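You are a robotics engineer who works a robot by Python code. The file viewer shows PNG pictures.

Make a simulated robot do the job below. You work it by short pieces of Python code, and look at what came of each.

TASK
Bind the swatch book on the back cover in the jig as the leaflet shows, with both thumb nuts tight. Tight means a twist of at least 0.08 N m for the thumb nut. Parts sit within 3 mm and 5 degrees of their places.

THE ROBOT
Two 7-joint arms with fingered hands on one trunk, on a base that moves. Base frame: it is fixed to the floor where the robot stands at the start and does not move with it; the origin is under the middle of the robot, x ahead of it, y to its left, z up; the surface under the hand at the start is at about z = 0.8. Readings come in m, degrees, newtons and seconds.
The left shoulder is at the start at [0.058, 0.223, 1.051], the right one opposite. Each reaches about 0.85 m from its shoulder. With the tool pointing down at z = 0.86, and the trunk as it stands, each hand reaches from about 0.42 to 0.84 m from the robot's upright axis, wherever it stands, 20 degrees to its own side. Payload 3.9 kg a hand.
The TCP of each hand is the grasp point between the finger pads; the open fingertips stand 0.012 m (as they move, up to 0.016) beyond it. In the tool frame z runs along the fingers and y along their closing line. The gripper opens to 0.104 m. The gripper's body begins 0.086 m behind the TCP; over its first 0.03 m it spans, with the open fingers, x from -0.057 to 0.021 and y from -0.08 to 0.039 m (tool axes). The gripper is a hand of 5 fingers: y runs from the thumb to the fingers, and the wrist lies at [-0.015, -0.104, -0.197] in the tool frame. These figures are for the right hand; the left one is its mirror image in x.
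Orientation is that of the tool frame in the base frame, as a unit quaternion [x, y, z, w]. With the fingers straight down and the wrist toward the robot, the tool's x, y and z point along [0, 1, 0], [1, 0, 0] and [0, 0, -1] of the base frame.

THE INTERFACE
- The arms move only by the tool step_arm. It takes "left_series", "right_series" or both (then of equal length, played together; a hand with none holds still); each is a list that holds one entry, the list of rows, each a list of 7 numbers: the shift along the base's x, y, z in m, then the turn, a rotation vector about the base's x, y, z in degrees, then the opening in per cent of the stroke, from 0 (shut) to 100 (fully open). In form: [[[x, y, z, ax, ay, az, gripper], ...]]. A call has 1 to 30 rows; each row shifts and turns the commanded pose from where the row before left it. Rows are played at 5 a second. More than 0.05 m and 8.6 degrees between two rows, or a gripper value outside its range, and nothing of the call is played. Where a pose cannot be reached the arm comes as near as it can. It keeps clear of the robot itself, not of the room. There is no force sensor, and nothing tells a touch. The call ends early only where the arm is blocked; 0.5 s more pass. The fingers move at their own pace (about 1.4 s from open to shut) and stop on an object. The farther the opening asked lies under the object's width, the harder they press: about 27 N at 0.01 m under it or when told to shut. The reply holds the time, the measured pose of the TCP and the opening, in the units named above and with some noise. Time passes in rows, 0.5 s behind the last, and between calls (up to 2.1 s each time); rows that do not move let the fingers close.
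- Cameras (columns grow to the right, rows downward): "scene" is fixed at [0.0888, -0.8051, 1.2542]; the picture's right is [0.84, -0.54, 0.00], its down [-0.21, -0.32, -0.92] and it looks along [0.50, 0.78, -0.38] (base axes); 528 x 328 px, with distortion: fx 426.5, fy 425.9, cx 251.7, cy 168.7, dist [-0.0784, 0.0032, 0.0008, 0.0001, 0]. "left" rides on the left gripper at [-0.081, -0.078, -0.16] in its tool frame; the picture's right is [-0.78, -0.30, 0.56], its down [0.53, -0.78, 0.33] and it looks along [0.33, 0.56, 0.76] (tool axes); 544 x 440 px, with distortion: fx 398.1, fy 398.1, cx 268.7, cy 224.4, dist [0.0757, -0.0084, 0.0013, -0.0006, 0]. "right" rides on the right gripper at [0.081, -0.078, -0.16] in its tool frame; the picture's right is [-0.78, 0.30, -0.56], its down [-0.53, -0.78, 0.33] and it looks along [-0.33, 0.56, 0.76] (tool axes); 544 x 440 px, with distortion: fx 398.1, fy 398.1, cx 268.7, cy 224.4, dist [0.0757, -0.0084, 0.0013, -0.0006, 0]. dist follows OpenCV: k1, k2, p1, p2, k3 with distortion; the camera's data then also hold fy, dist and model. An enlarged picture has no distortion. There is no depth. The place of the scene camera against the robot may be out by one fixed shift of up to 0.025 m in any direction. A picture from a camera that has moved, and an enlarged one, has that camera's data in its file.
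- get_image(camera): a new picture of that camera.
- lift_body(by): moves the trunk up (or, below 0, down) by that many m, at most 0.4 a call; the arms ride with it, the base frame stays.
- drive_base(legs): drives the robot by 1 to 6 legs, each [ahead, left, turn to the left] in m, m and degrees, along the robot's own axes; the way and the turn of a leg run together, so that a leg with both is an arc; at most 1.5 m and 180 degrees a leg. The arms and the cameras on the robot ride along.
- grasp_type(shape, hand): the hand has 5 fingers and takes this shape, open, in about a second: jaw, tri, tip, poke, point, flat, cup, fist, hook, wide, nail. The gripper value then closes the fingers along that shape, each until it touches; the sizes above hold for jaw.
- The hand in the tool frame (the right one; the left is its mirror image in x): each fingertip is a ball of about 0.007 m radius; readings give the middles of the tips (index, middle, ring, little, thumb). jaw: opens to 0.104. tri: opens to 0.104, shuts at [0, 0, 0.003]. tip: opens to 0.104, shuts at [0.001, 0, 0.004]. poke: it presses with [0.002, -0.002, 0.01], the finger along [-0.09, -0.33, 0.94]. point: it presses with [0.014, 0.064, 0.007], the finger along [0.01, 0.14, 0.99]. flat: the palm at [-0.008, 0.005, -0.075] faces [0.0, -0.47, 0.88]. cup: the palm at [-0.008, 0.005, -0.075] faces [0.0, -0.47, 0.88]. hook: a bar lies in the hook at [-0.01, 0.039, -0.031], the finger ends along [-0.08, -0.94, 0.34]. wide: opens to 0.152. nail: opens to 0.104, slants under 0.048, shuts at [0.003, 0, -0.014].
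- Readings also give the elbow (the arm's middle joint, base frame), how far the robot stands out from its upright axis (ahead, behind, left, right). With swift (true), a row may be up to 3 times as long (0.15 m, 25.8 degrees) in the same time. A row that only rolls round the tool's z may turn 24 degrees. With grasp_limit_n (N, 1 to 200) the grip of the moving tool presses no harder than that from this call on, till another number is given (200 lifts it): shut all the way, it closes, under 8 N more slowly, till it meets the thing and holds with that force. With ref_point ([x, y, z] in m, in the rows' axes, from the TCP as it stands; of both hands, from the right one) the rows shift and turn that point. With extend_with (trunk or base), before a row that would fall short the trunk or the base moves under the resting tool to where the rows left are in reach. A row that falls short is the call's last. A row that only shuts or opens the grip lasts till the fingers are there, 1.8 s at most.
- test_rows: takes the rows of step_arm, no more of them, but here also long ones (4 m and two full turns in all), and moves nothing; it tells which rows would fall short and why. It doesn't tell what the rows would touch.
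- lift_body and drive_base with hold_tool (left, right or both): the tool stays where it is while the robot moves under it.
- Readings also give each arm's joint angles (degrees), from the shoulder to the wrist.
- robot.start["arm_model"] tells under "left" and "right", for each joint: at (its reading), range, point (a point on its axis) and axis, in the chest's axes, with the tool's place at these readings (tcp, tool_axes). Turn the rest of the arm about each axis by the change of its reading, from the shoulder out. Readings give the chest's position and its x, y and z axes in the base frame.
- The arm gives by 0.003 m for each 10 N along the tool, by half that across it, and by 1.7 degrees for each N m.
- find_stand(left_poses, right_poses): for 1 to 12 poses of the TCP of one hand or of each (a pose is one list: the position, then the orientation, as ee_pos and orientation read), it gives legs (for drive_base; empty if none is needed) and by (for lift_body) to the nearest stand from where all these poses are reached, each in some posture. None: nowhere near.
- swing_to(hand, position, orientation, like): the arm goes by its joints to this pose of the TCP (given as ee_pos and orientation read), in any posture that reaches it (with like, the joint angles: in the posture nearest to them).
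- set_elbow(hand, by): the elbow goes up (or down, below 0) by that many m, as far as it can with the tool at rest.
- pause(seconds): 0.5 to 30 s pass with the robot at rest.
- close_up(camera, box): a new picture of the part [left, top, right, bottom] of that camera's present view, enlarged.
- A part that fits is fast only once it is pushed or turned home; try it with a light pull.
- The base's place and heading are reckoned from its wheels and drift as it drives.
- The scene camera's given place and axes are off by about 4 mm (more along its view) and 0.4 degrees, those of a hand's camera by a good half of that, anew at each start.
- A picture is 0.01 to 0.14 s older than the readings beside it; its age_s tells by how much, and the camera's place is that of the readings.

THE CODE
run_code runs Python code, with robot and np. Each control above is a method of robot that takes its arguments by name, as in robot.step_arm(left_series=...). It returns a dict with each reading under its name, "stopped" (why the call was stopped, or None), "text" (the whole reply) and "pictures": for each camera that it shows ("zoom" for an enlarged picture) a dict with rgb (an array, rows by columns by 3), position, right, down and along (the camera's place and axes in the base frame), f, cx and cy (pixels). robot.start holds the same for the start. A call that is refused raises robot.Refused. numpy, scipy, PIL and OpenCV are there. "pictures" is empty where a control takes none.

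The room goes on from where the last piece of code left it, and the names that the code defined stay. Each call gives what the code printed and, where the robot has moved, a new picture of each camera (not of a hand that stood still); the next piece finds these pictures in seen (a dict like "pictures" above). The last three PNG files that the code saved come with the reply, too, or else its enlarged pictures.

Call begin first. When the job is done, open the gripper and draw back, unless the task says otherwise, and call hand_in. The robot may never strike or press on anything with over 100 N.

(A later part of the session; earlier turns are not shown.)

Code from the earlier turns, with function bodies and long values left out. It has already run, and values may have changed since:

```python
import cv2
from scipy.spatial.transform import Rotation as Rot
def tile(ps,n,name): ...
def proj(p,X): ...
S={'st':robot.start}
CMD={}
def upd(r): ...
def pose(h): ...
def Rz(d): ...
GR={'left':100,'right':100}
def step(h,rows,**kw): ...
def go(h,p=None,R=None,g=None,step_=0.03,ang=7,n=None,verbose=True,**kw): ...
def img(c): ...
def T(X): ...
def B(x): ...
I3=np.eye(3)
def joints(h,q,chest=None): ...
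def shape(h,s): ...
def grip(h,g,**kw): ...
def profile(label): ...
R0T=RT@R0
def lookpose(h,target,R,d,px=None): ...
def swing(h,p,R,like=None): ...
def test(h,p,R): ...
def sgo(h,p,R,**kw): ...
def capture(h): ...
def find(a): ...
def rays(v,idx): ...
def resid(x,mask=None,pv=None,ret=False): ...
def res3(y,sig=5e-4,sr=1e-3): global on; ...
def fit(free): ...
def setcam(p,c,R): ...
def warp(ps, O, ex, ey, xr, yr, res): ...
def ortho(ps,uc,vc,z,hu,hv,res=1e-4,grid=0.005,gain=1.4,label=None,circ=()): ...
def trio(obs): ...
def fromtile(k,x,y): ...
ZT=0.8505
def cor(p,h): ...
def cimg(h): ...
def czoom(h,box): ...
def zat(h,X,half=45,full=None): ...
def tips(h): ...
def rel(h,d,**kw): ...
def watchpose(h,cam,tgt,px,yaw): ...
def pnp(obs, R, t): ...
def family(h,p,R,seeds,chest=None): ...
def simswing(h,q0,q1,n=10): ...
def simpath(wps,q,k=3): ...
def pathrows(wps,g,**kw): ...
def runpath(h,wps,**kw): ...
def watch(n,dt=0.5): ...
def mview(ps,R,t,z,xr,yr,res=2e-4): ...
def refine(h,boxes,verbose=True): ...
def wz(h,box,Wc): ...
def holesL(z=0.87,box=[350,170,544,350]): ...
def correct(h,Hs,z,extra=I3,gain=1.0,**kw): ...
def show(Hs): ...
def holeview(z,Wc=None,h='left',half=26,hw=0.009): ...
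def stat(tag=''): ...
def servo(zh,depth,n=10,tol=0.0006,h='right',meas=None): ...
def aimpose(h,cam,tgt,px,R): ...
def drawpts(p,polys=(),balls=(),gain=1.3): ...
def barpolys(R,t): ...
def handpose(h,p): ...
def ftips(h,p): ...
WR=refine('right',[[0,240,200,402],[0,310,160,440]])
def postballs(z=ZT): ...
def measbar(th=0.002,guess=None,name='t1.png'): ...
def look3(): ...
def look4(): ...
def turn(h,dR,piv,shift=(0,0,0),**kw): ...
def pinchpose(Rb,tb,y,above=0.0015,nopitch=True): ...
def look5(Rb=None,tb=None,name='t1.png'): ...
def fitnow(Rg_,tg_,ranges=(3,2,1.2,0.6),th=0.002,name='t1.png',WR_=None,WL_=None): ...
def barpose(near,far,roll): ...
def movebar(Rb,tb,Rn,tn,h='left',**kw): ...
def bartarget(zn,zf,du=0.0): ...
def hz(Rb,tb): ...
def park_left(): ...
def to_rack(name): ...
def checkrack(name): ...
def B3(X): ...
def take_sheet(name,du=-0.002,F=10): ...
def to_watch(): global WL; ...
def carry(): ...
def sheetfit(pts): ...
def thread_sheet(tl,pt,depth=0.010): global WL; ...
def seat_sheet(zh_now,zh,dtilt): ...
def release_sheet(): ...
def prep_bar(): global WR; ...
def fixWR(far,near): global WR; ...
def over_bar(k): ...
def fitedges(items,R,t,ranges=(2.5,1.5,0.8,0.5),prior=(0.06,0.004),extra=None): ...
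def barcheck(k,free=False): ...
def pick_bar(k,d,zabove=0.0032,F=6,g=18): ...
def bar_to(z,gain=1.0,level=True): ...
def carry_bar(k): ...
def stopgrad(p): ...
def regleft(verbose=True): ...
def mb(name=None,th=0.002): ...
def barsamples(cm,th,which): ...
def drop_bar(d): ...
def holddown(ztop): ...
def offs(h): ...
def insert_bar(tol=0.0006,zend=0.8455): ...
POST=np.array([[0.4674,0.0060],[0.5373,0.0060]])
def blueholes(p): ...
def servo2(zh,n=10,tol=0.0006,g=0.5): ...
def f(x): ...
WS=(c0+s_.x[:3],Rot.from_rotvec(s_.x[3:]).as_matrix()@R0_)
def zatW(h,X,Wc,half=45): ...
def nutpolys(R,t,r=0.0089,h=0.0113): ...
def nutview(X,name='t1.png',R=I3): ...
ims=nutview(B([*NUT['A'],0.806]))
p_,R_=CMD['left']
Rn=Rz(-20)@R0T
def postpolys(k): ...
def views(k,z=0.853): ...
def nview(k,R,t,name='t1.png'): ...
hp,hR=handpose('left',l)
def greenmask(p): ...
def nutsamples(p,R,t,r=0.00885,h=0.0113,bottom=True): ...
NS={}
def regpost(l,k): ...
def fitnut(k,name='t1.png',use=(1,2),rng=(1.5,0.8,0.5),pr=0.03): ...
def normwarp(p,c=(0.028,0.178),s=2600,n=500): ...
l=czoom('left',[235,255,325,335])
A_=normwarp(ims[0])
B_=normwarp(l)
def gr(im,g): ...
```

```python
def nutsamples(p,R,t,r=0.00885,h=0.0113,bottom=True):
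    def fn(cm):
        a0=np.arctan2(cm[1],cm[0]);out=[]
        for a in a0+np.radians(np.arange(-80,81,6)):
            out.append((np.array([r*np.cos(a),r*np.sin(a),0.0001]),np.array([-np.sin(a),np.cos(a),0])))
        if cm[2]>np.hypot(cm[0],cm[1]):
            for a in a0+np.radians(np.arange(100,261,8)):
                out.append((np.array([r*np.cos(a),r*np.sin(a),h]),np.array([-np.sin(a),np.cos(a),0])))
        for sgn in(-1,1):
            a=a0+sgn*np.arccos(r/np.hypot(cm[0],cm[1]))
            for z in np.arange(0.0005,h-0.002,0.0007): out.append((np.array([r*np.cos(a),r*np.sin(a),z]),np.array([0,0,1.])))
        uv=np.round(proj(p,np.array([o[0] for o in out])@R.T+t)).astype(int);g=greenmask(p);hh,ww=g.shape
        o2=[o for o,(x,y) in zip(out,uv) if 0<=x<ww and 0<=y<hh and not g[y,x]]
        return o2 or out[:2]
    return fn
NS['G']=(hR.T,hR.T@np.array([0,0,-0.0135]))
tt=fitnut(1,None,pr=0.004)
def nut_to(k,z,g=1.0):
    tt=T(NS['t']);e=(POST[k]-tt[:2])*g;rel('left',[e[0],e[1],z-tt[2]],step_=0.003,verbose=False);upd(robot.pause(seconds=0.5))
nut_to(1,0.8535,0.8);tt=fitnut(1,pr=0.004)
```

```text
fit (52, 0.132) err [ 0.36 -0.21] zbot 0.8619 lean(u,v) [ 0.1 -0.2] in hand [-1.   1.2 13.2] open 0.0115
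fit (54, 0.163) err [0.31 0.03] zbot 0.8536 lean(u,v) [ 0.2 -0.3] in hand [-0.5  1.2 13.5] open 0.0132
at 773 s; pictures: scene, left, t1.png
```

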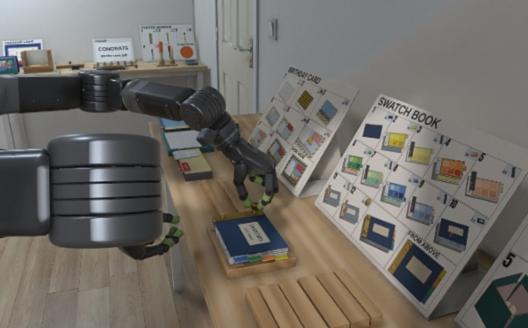

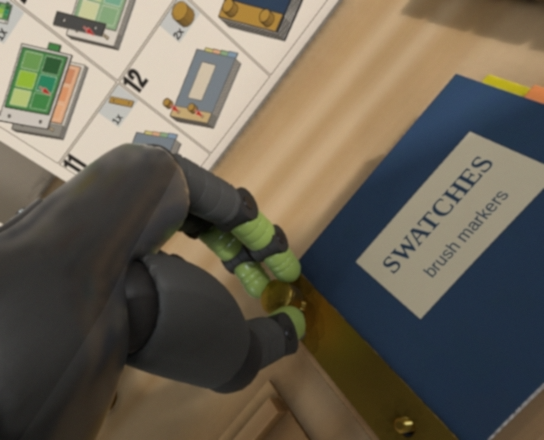

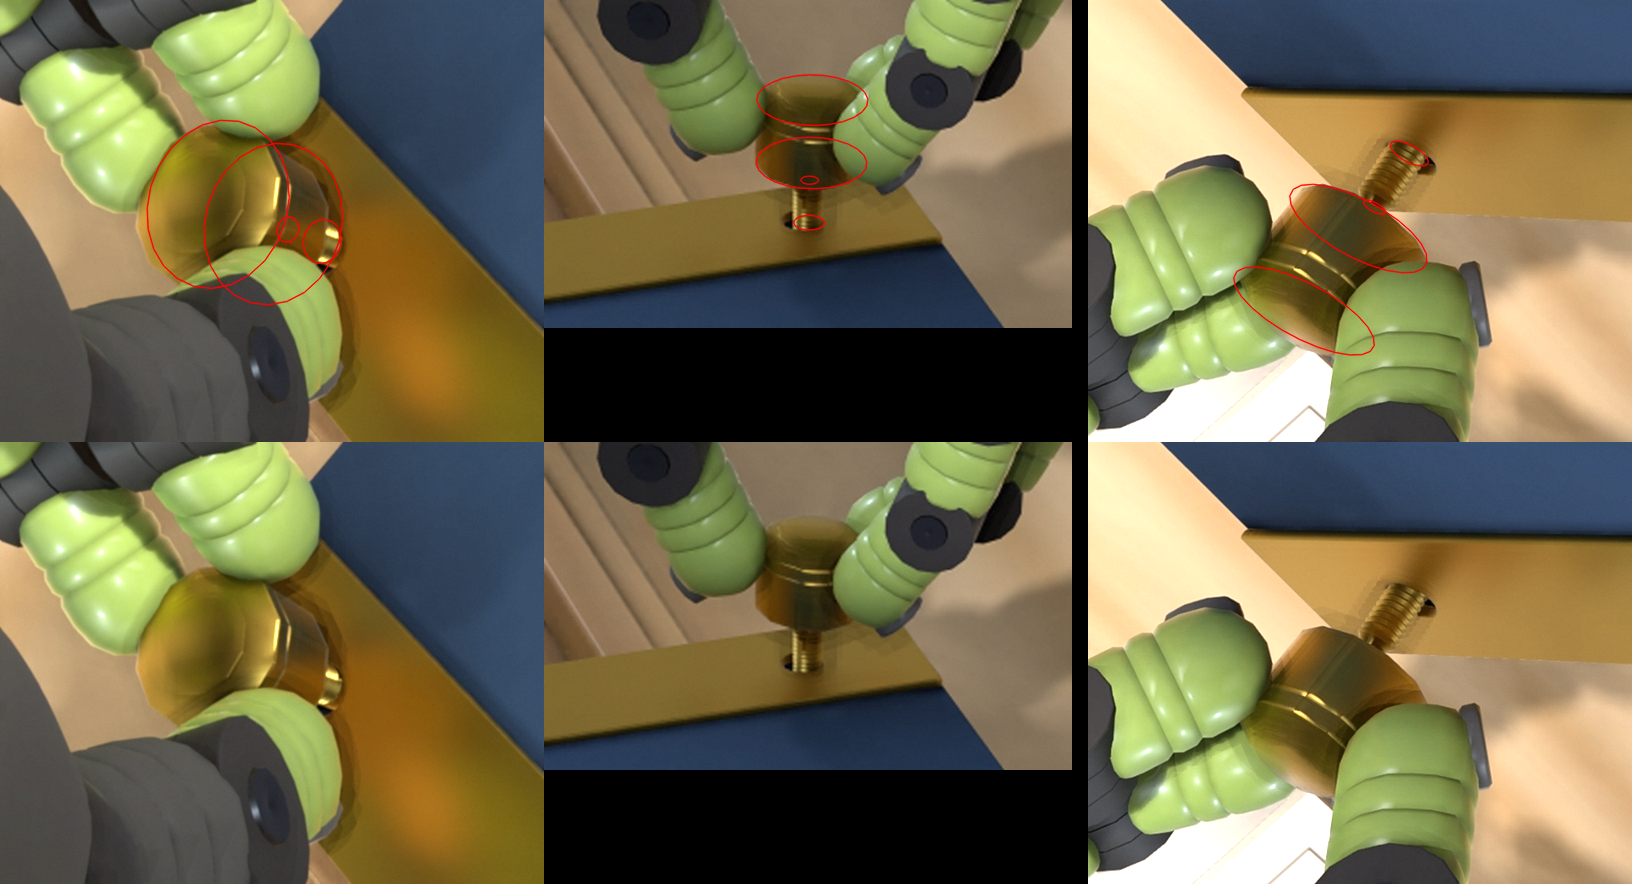

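```python
rel('left',[-0.0006,-0.0003,-0.002],n=2,verbose=False);upd(robot.pause(seconds=0.5));tt=fitnut(1,None,pr=0.004)
for i in range(2):
    e=(POST[1]-tt[:2]-[0.0003,0.0002])*0.4
    rel('left',[e[0],e[1],-0.0015],n=2,verbose=False);upd(robot.pause(seconds=0.5));tt=fitnut(1,'t1.png',pr=0.004);print(T(CMD['left'][0]),T(pose('left')[0]))
```

```text
fit (59, 0.203) err [1.41 0.78] zbot 0.8511 lean(u,v) [ 0.3 -0.4] in hand [ 0.7  1.6 13.9] open 0.0115
fit (51, 0.119) err [-0.27 -0.8 ] zbot 0.8518 lean(u,v) [ 0.2 -0.6] in hand [-0.9  1.1 12.4] open 0.0135
[0.5344 0.0038 0.8601] [0.5355 0.0051 0.8642]
fit (58, 0.063) err [0.41 0.07] zbot 0.8478 lean(u,v) [ 0.2 -0.7] in hand [ 1.4  1.8 12.3] open 0.0125
[0.5344 0.0041 0.8586] [0.5355 0.0048 0.8614]
at 777 s; pictures: scene, left, t1.png
```

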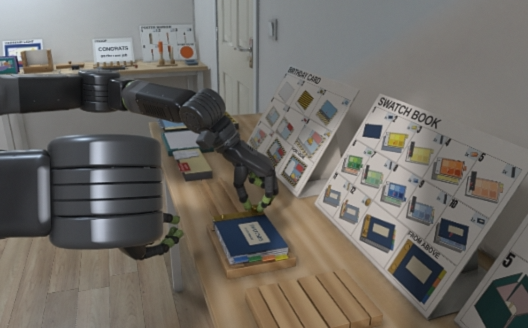

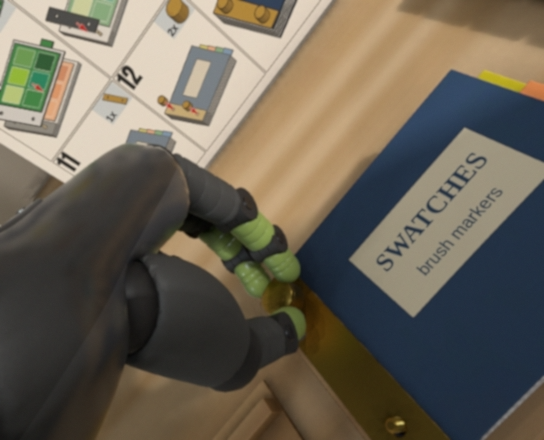

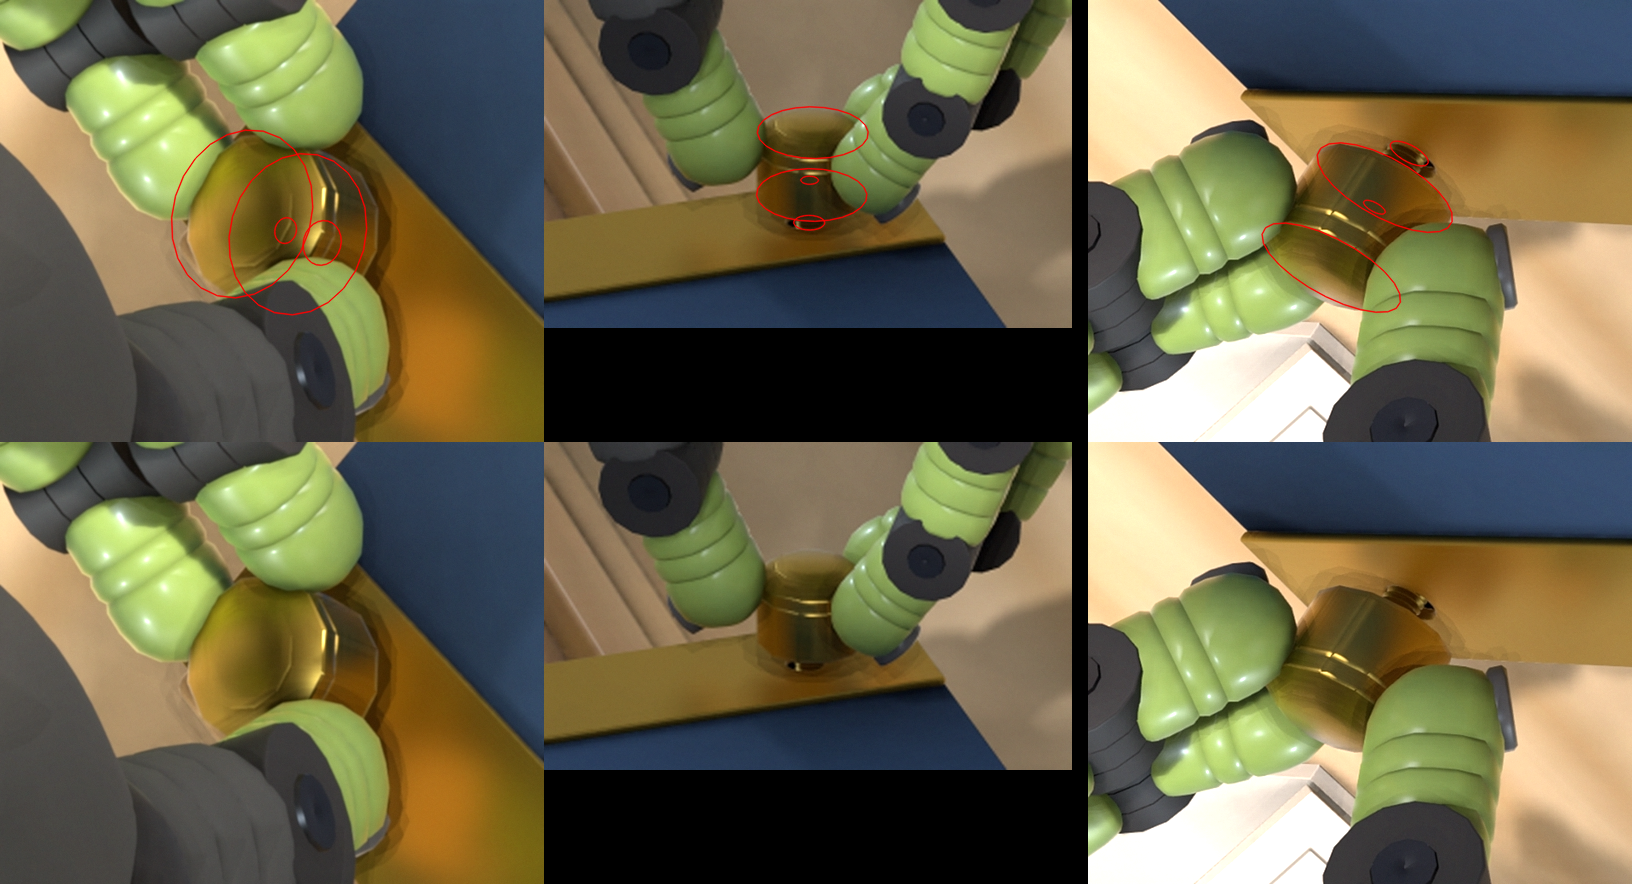

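```python
for i in range(3):
    rel('left',[0,0,-0.0012],n=2,verbose=False);upd(robot.pause(seconds=0.5));tt=fitnut(1,'t1.png',pr=0.004);print(T(CMD['left'][0]),T(pose('left')[0]),(np.array(S['st']['left_fingertips'])[[0,1,4]]*1e3).round(1).tolist())
    if tt[2]<0.8440: break
```

```text
fit (54, 0.092) err [0.67 0.3 ] zbot 0.8478 lean(u,v) [ 0.2 -0.7] in hand [ 0.7  2.  13.5] open 0.0118
[0.5344 0.0041 0.8574] [0.5351 0.0049 0.8611] [[-9.3, 12.6, 4.4], [9.4, 12.9, 4.0], [-0.2, -13.0, 3.1]]
fit (51, 0.071) err [0.55 0.03] zbot 0.8479 lean(u,v) [ 0.1 -0.6] in hand [-0.4  2.3 12.9] open 0.0134
[0.5344 0.0041 0.8562] [0.5342 0.0054 0.8608] [[-9.5, 11.4, 3.1], [9.4, 12.9, 4.0], [-0.1, -12.8, 2.7]]
fit (46, 0.109) err [0.71 0.55] zbot 0.8477 lean(u,v) [-0.1 -0.7] in hand [-0.5  1.7 12.6] open 0.0138
[0.5344 0.0041 0.855 ] [0.5356 0.0062 0.8596] [[-9.5, 11.4, 3.1], [9.4, 12.9, 4.0], [-0.1, -12.8, 2.7]]
at 781 s; pictures: scene, t1.png
```

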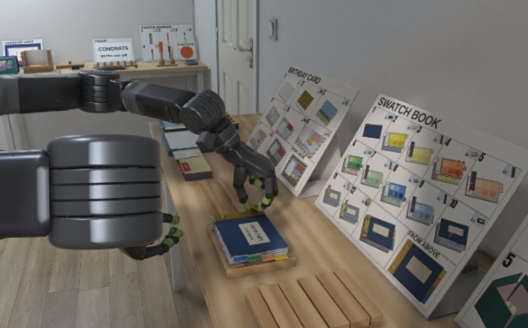

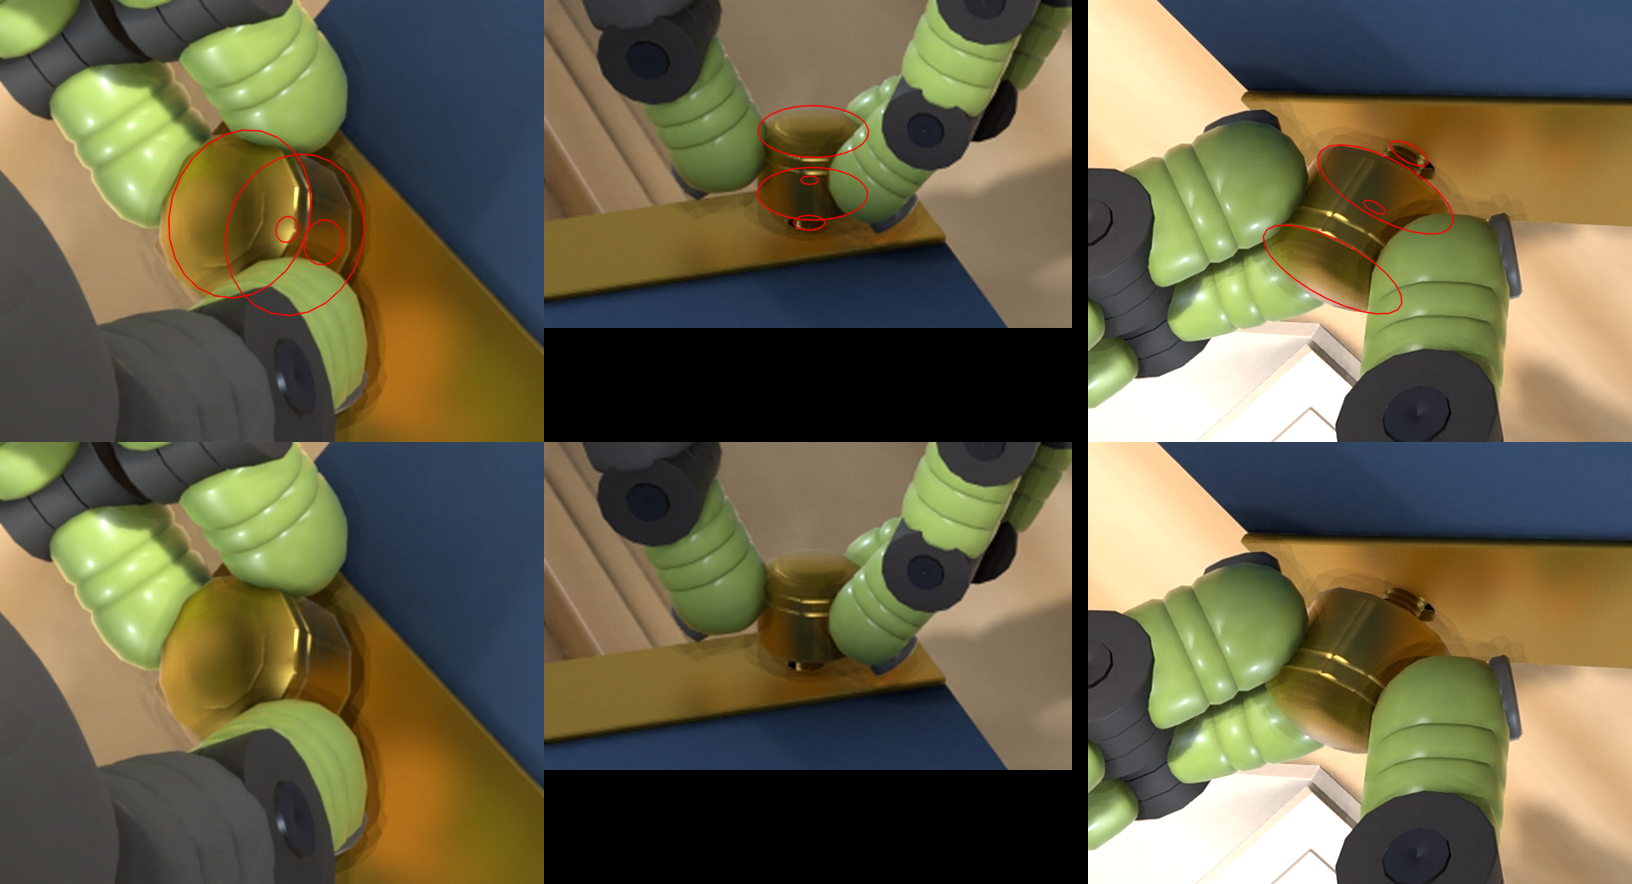

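```python
INH=np.array([-0.0002,0.0016,0])
def yaw_now(): return np.degrees(Rot.from_matrix(CMD['left'][1]@R0T.T).as_rotvec()[2])
def twist(a,dz=0,ang=5,**kw):
    p,R=CMD['left'];piv=T(p+R@INH);return turn('left',Rz(a),piv,[0,0,dz],ang=ang,verbose=False,**kw)
def ft(): return (np.array(S['st']['left_fingertips'])[[0,1,4]]*1e3).round(1).tolist()
ims=[]
for i in range(3):
    twist(-20);upd(robot.pause(seconds=0.5));tt=fitnut(1,'t1.png',pr=0.004);print(yaw_now().round(1),T(CMD['left'][0]),T(pose('left')[0]),ft())
    ims+= [drawpts(x,postpolys(1),gain=1.6) for x in views(1)]
tile(ims,3,'t1.png')
```

```text
fit (51, 0.087) err [ 0.28 -0.03] zbot 0.8479 lean(u,v) [-0.1 -0.7] in hand [ 0.3  1.4 11.5] open 0.0128
-40.0 [0.5348 0.0045 0.855 ] [0.5351 0.0054 0.8595] [[-7.8, 12.3, 4.1], [9.0, 12.9, 4.0], [-1.3, -13.8, 3.2]]
fit (36, 0.079) err [ 0.6  -0.29] zbot 0.8477 lean(u,v) [-0.3 -0.5] in hand [ 0.1  1.9 11. ] open 0.0116
-60.0 [0.5352 0.0048 0.855 ] [0.5351 0.0056 0.8589] [[-8.9, 11.7, 2.7], [9.2, 11.8, 3.1], [0.4, -13.9, 3.9]]
fit (37, 0.085) err [ 0.15 -1.08] zbot 0.8479 lean(u,v) [-0.5 -0.3] in hand [ 0.3  2.  11.2] open 0.011
-80.0 [0.5358 0.0049 0.855 ] [0.535  0.0057 0.859 ] [[-8.9, 11.7, 2.7], [9.1, 13.0, 3.4], [0.4, -13.9, 3.9]]
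at 787 s; pictures: scene, left, t1.png
```

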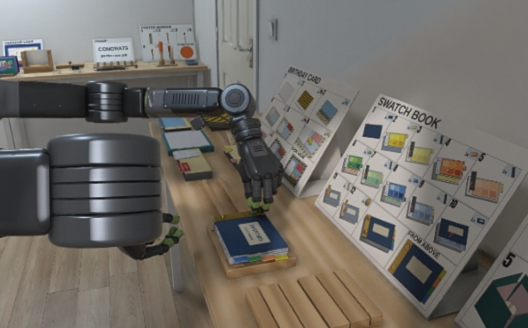

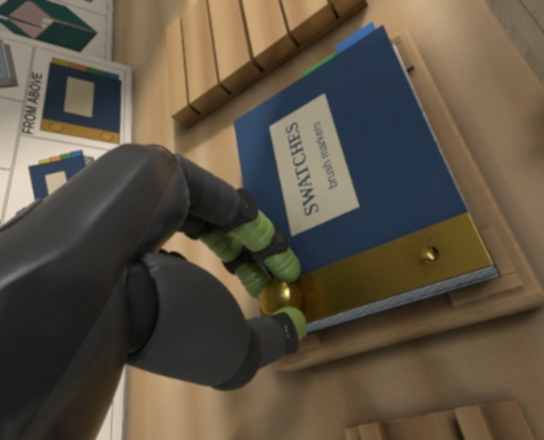

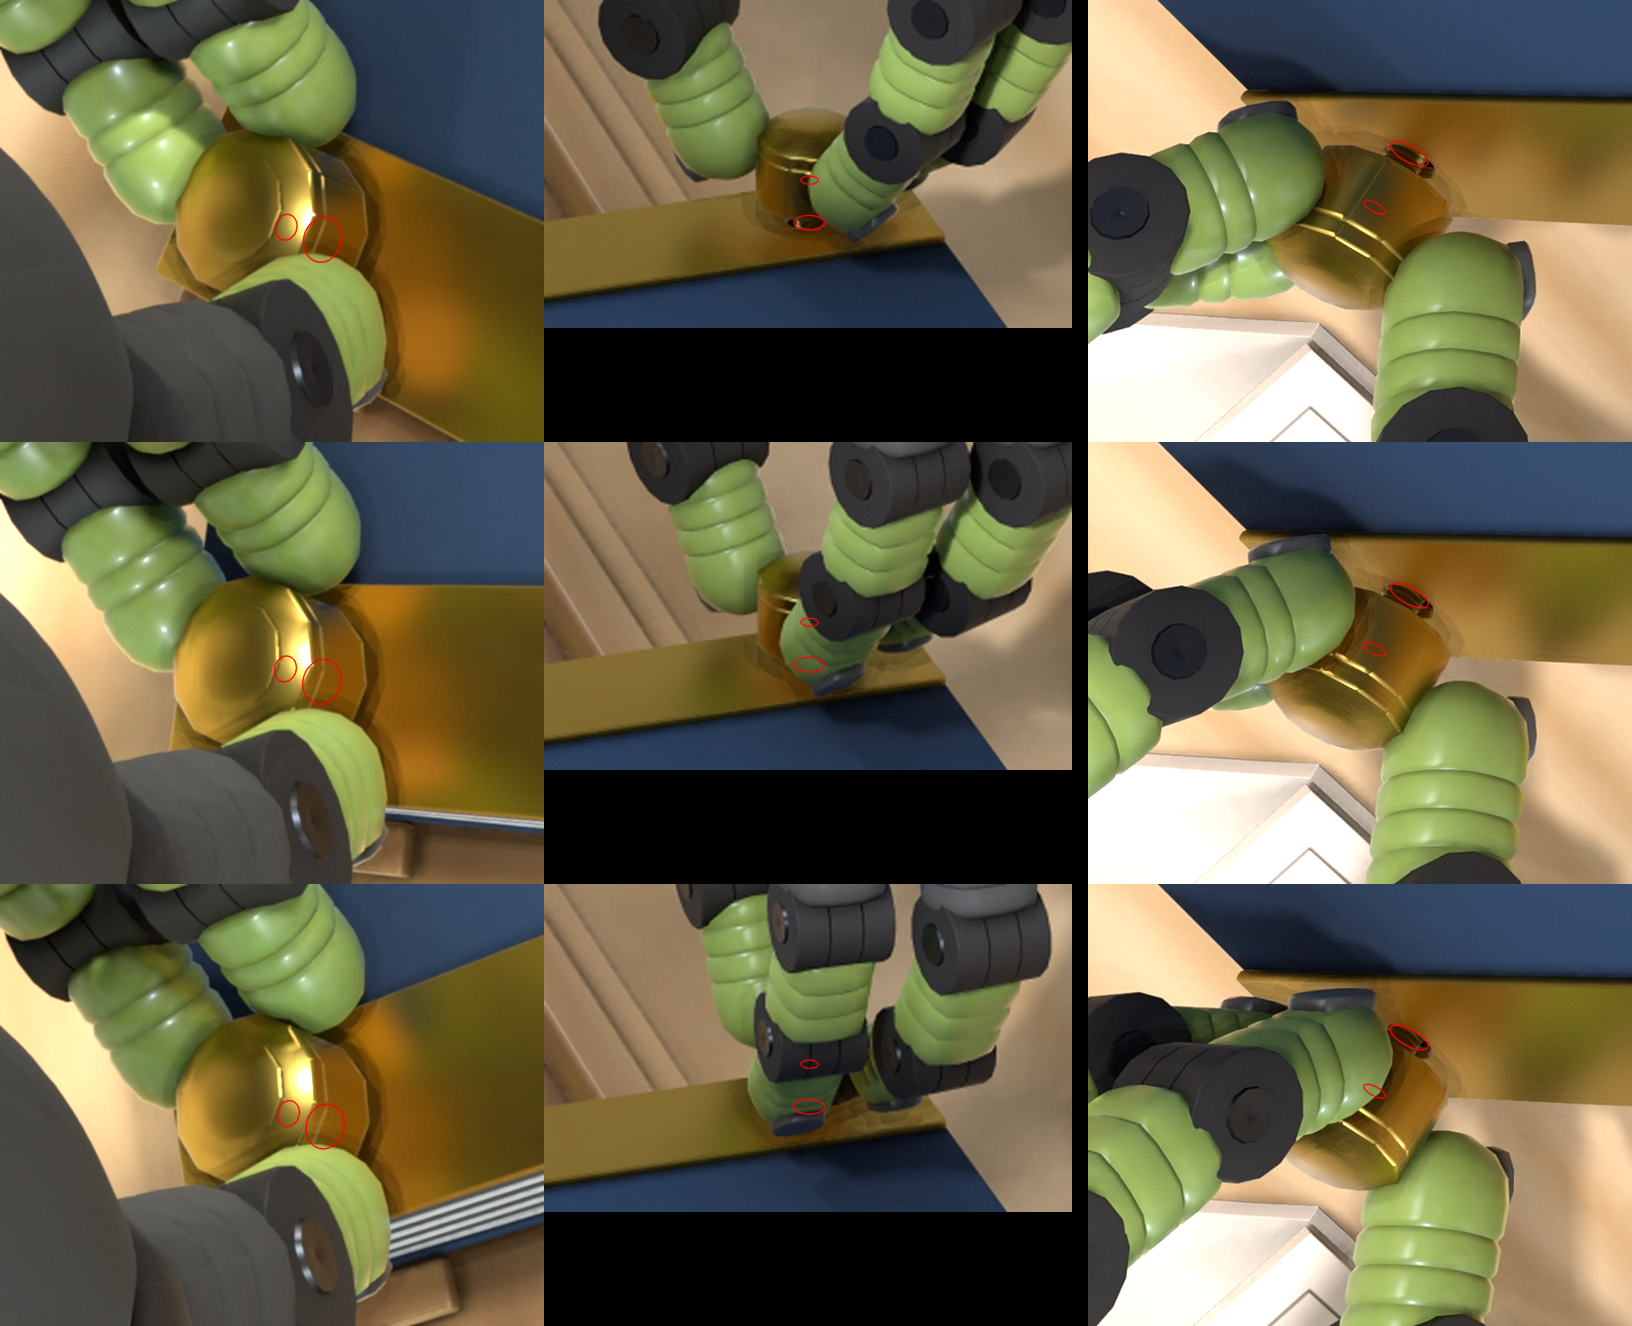

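```python
grip('left',26);upd(robot.pause(seconds=0.5))
i0=[drawpts(x,postpolys(1),gain=1.6) for x in views(1)]
twist(60,dz=0.0015,ang=8);upd(robot.pause(seconds=0.5))
NS['G']=(CMD['left'][1].T,np.array([0,0.0016,0.0135]))
tt=fitnut(1,None,pr=0.03)
vs=views(1)
tile(i0+[drawpts(x,nutpolys(NS['R'],NS['t'])+postpolys(1),gain=1.6) for x in vs]+[drawpts(x,gain=1.6) for x in vs],3,'t1.png');print(yaw_now())
```

```text
fit (101, 0.083) err [ 0.4  -0.65] zbot 0.848 lean(u,v) [-1.5 -1.3] in hand [-0.3  2.9 12.5] open 0.0254
-19.999999999999996
at 792 s; pictures: scene, left, t1.png
```

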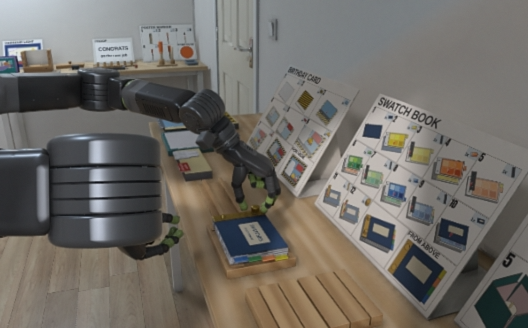

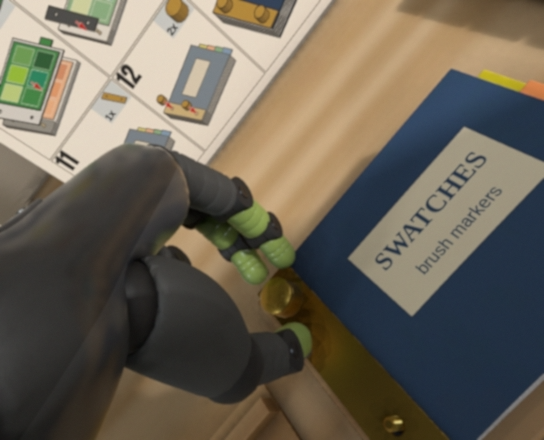

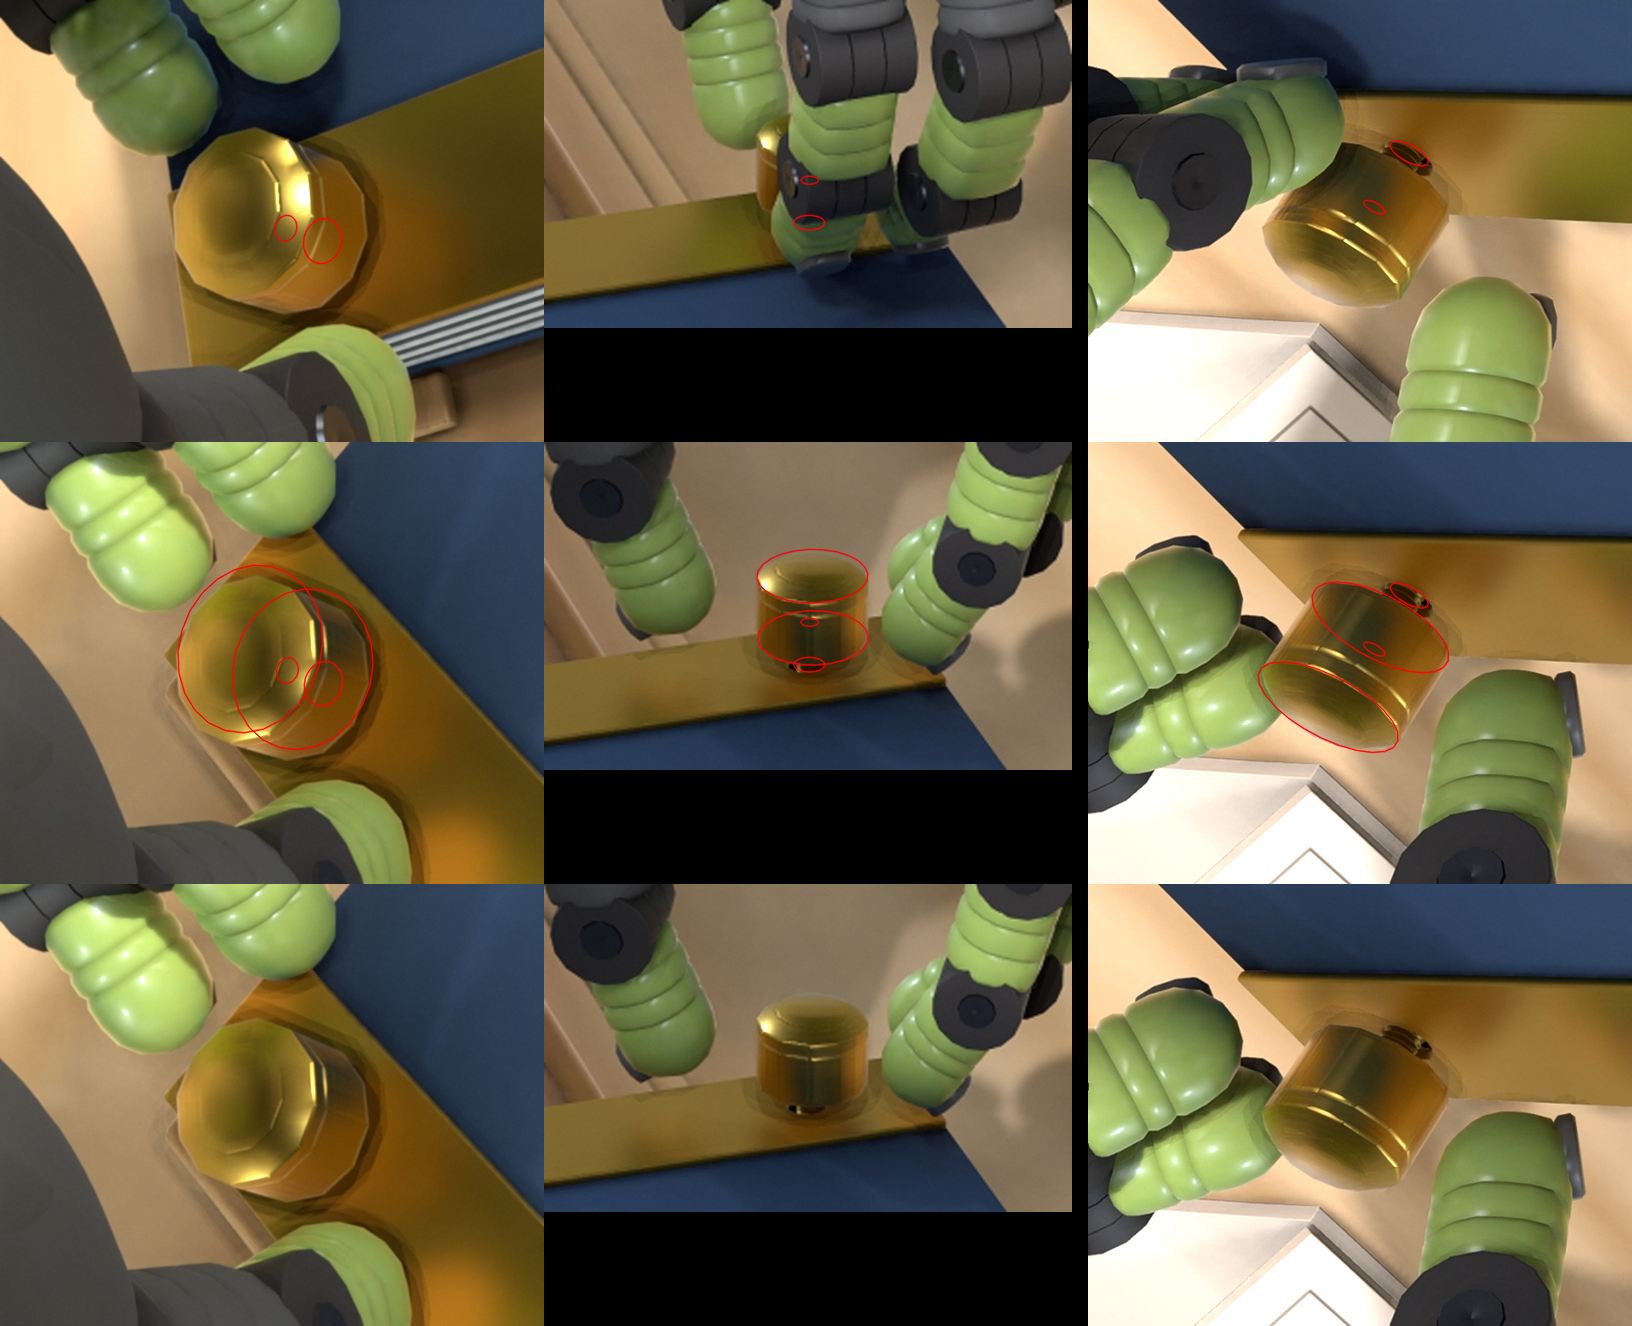

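```python
PIV=np.array([0.5357,0.0039])
def at(yaw,z,g=None,**kw):
    R=Rz(yaw)@R0T;p=B([*PIV,z])-R@INH;return go('left',p,R,g=g,verbose=False,**kw)
def arc(y1,z1,g=None,ang=6):
    p0,R0_=CMD['left'];y0=yaw_now();n=max(1,int(np.ceil(abs(y1-y0)/ang)));rows=[];pp=p0
    g=GR['left'] if g is None else g
    for i in range(1,n+1):
        y=y0+(y1-y0)*i/n;R=Rz(y)@R0T;p=B([*PIV,p0[2]+(z1-p0[2])*i/n])-R@INH
        rows.append([*map(float,p-pp),0,0,float((y1-y0)/n),float(g)]);pp=p
    t=robot.test_rows(left_series=[rows[:30]])['text']
    if not t.startswith('every'): print(t[:300]);return False
    r=step('left',rows)
    if r['stopped']: CMD.pop('left',None);return False
    CMD['left']=(pp,R);return True
def meas(k,name=None,pr=0.01):
    upd(robot.pause(seconds=0.5))
    hp,hR=handpose('left',img('left'));NS['G']=(hR.T,hR.T@(NS['t']-hp))
    tt=fitnut(k,name,pr=pr);print('   yaw',yaw_now().round(1),'cmd',T(CMD['left'][0]),'act',T(pose('left')[0]),ft(),S['st']['left_joint angles']);return tt
ims=[]
if arc(50,0.857,ang=8):
    tt=meas(1);ims+=[drawpts(x,postpolys(1),gain=1.6) for x in views(1)]
    grip('left',8,grasp_limit_n=8);upd(robot.pause(seconds=0.6))
    tt=meas(1)
    arc(10,0.8553);tt=meas(1);ims+=[drawpts(x,postpolys(1),gain=1.6) for x in views(1)]
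    arc(-30,0.855);tt=meas(1);ims+=[drawpts(x,postpolys(1),gain=1.6) for x in views(1)]
tile(ims,3,'t1.png')
```

```text
fit (39, 0.099) err [0.63 0.16] zbot 0.8447 lean(u,v) [ 0.3 -0. ] in hand [-1.1  3.4 16.3] open 0.0254
   yaw 50.0 cmd [0.5345 0.0028 0.857 ] act [0.534  0.0025 0.8601] [[-9.0, 20.3, 4.4], [8.8, 20.8, 4.0], [-0.4, -21.2, 2.3]] [89.2, 11.1, -88.6, 68.4, 48.7, -98.5, 105.3]
fit (47, 0.193) err [1.1  1.54] zbot 0.8398 lean(u,v) [ 0.2 -0.4] in hand [-1.   3.8 20.8] open 0.0137
   yaw 50.0 cmd [0.5345 0.0028 0.857 ] act [0.5344 0.0043 0.8596] [[-8.2, 13.9, 3.5], [8.9, 12.8, 3.1], [-1.0, -12.4, 1.7]] [89.2, 11.1, -88.6, 68.4, 48.6, -98.4, 105.4]
fit (43, 0.152) err [1.17 1.64] zbot 0.8395 lean(u,v) [-0.3 -0.1] in hand [-0.   3.8 20.7] open 0.013
   yaw 10.0 cmd [0.5341 0.0038 0.8553] act [0.5339 0.0058 0.8607] [[-8.2, 13.9, 3.5], [9.1, 13.2, 4.7], [-1.0, -12.4, 1.7]] [89.2, 24.2, -89.4, 83.3, 48.9, -75.7, 75.1]
fit (54, 0.157) err [0.62 0.07] zbot 0.8397 lean(u,v) [-0.4 -0.1] in hand [-0.4  1.9 20.2] open 0.0127
   yaw -30.0 cmd [0.5344 0.0049 0.855 ] act [0.5355 0.0063 0.86  ] [[-8.2, 13.0, 3.9], [9.1, 13.2, 4.7], [0.9, -13.0, 1.7]] [88.0, 31.3, -87.1, 80.9, 69.1, -53.6, 24.8]
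at 801 s; pictures: scene, left, t1.png
```

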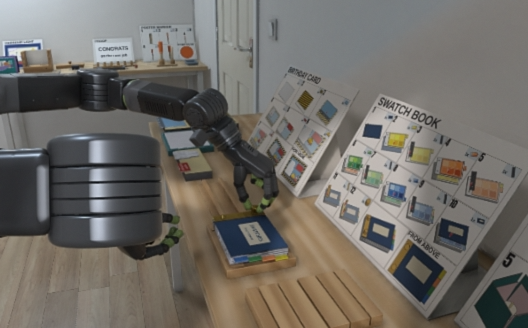

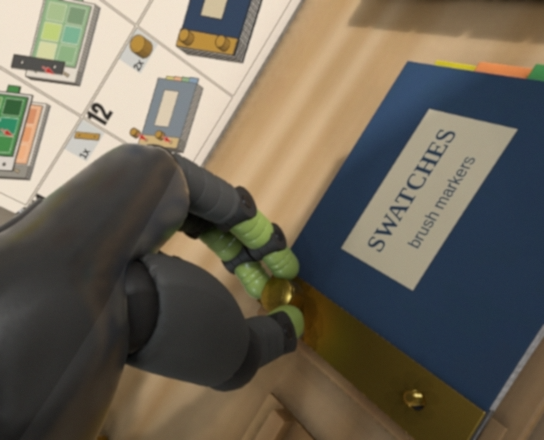

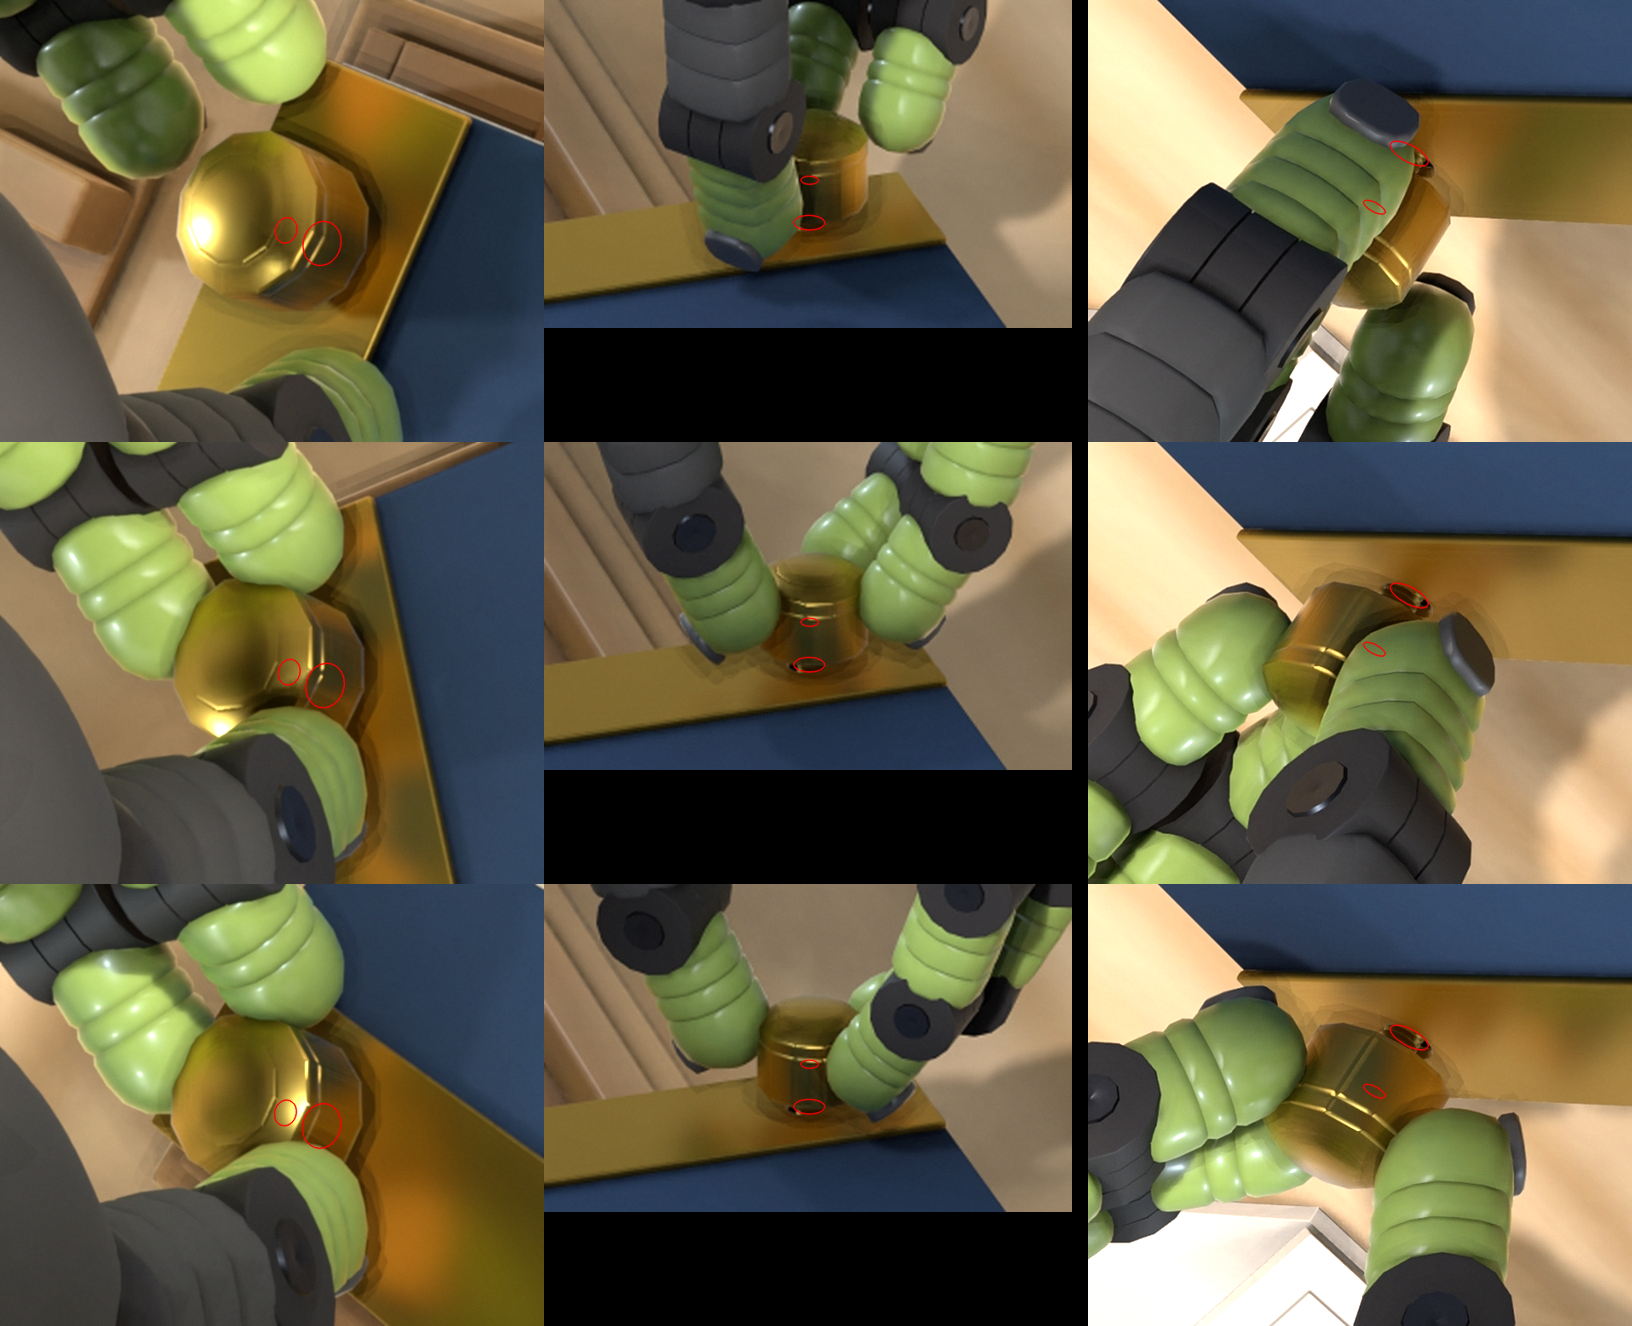

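```python
def look(k,z0,name='t1.png'):
    upd(robot.pause(seconds=0.5));hp,hR=handpose('left',img('left'));NS['G']=(hR.T,hR.T@(B([POST[k][0]+0.0003,POST[k][1],z0])-hp))
    tt=fitnut(k,None,pr=0.02,rng=(1.0,0.6,0.4));X=B([*POST[k],0.851])
    v=[zatW('right',X,WR,24),zatW('scene',X,WS,14),zat('left',X,half=40)]
    return tt,[drawpts(v[0],nutpolys(NS['R'],NS['t'])[:1]+postpolys(k)[1:],gain=1.6),drawpts(v[1],postpolys(k)[1:],gain=1.8),drawpts(v[2],gain=1.6)]
arc(-80,0.8548);upd(robot.pause(seconds=0.5));print(ft(),S['st']['left_opening'])
grip('left',26);arc(-20,0.857,ang=8)
tt,L1=look(1,0.8478)
tile(L1,3,'t1.png')
```

```text
[[-8.2, 13.0, 3.9], [9.1, 13.2, 4.7], [0.3, -12.3, 2.9]] 0.0126
fit (69, 0.108) err [-0.14 -0.77] zbot 0.8438 lean(u,v) [-0.1 -0.4] in hand [-1.7  1.8 18. ] open 0.0275
at 809 s; pictures: scene, left, t1.png
```

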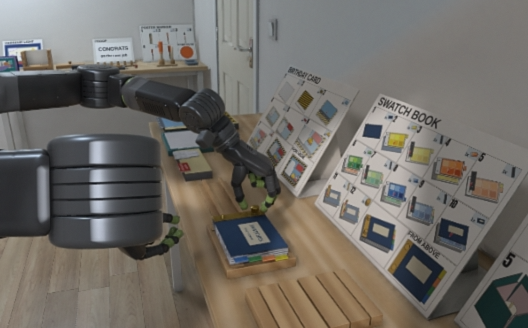

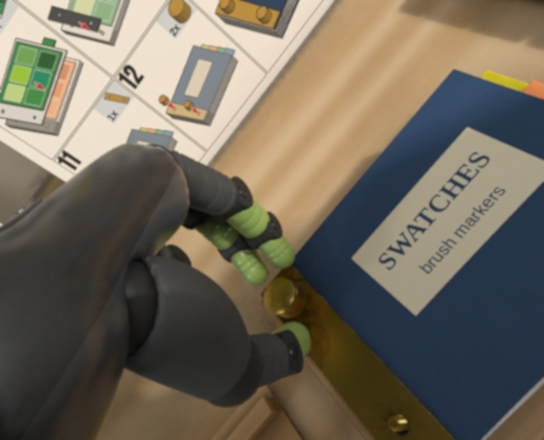

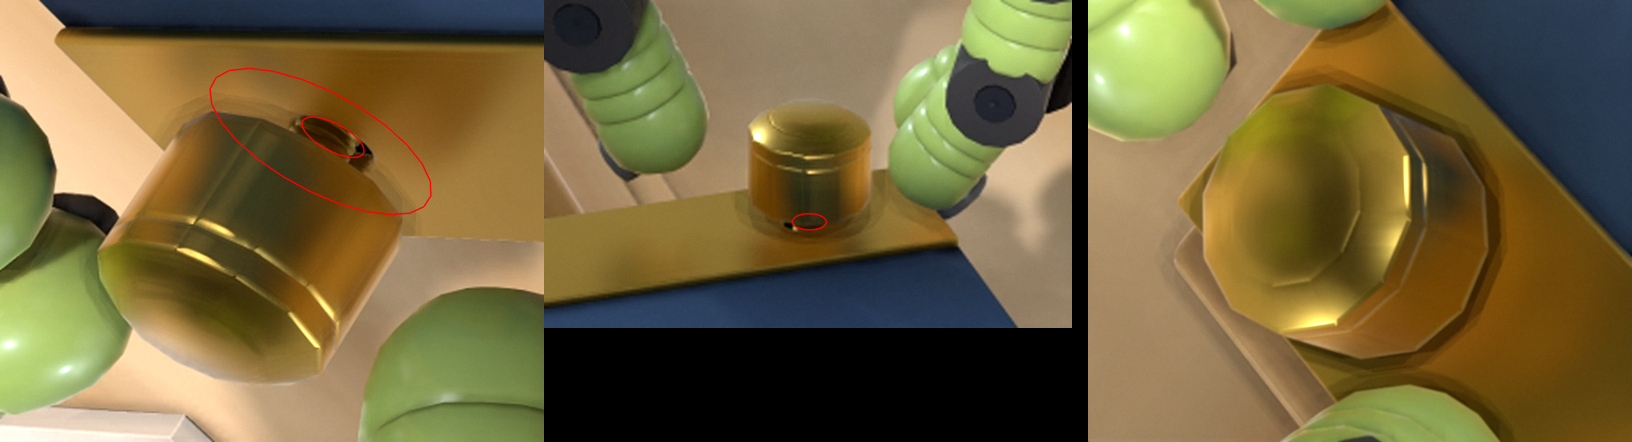

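```python
def nutsamples2(p,R,t,r=0.00885,h=0.0113):
    f0=nutsamples(p,R,t)
    def fn(cm):
        out=f0(cm);a0=np.arctan2(cm[1],cm[0])
        ex=[(np.array([r*np.cos(a),r*np.sin(a),h]),np.array([-np.sin(a),np.cos(a),0])) for a in a0+np.radians(np.r_[95:140:6,222:268:6])]
        uv=np.round(proj(p,np.array([o[0] for o in ex])@R.T+t)).astype(int);g=greenmask(p);hh,ww=g.shape
        return out+[o for o,(x,y) in zip(ex,uv) if 0<=x<ww and 0<=y<hh and not g[y,x]]
    return fn
def look(k,z0,pause=True,pr=0.01):
    if pause: upd(robot.pause(seconds=0.5))
    X=B([*POST[k],0.851]);v=[zatW('right',X,WR,26 if k else 34),zatW('scene',X,WS,14),zat('left',X,half=40)]
    R,t=I3,B([POST[k][0]+0.0002,POST[k][1]-0.0002,z0])
    for rg in (1.0,0.6,0.4):
        R,t,e=fitedges([(v[i],nutsamples2(v[i],R,t)) for i in (0,1)],R,t,ranges=(rg,),prior=(pr,0.003))
    tt=T(t);NS['R'],NS['t']=R,t
    print('fit',e,'err',((tt[:2]-POST[k])*1e3).round(2),'zbot',tt[2].round(5),'lean',np.degrees(T(R[:,2])[:2]).round(1))
    return tt,[drawpts(v[0],nutpolys(R,t)[:1]+postpolys(k)[1:],gain=1.6),drawpts(v[1],nutpolys(R,t)[:1]+postpolys(k)[1:],gain=1.8),drawpts(v[2],gain=1.6)]
tt,L1=look(1,0.8476,False)
tile(L1,3,'t1.png')
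```

```text
fit (116, 0.102) err [-0.24 -1.06] zbot 0.84755 lean [-0.1  0.3]
at 809 s; pictures: t1.png
```

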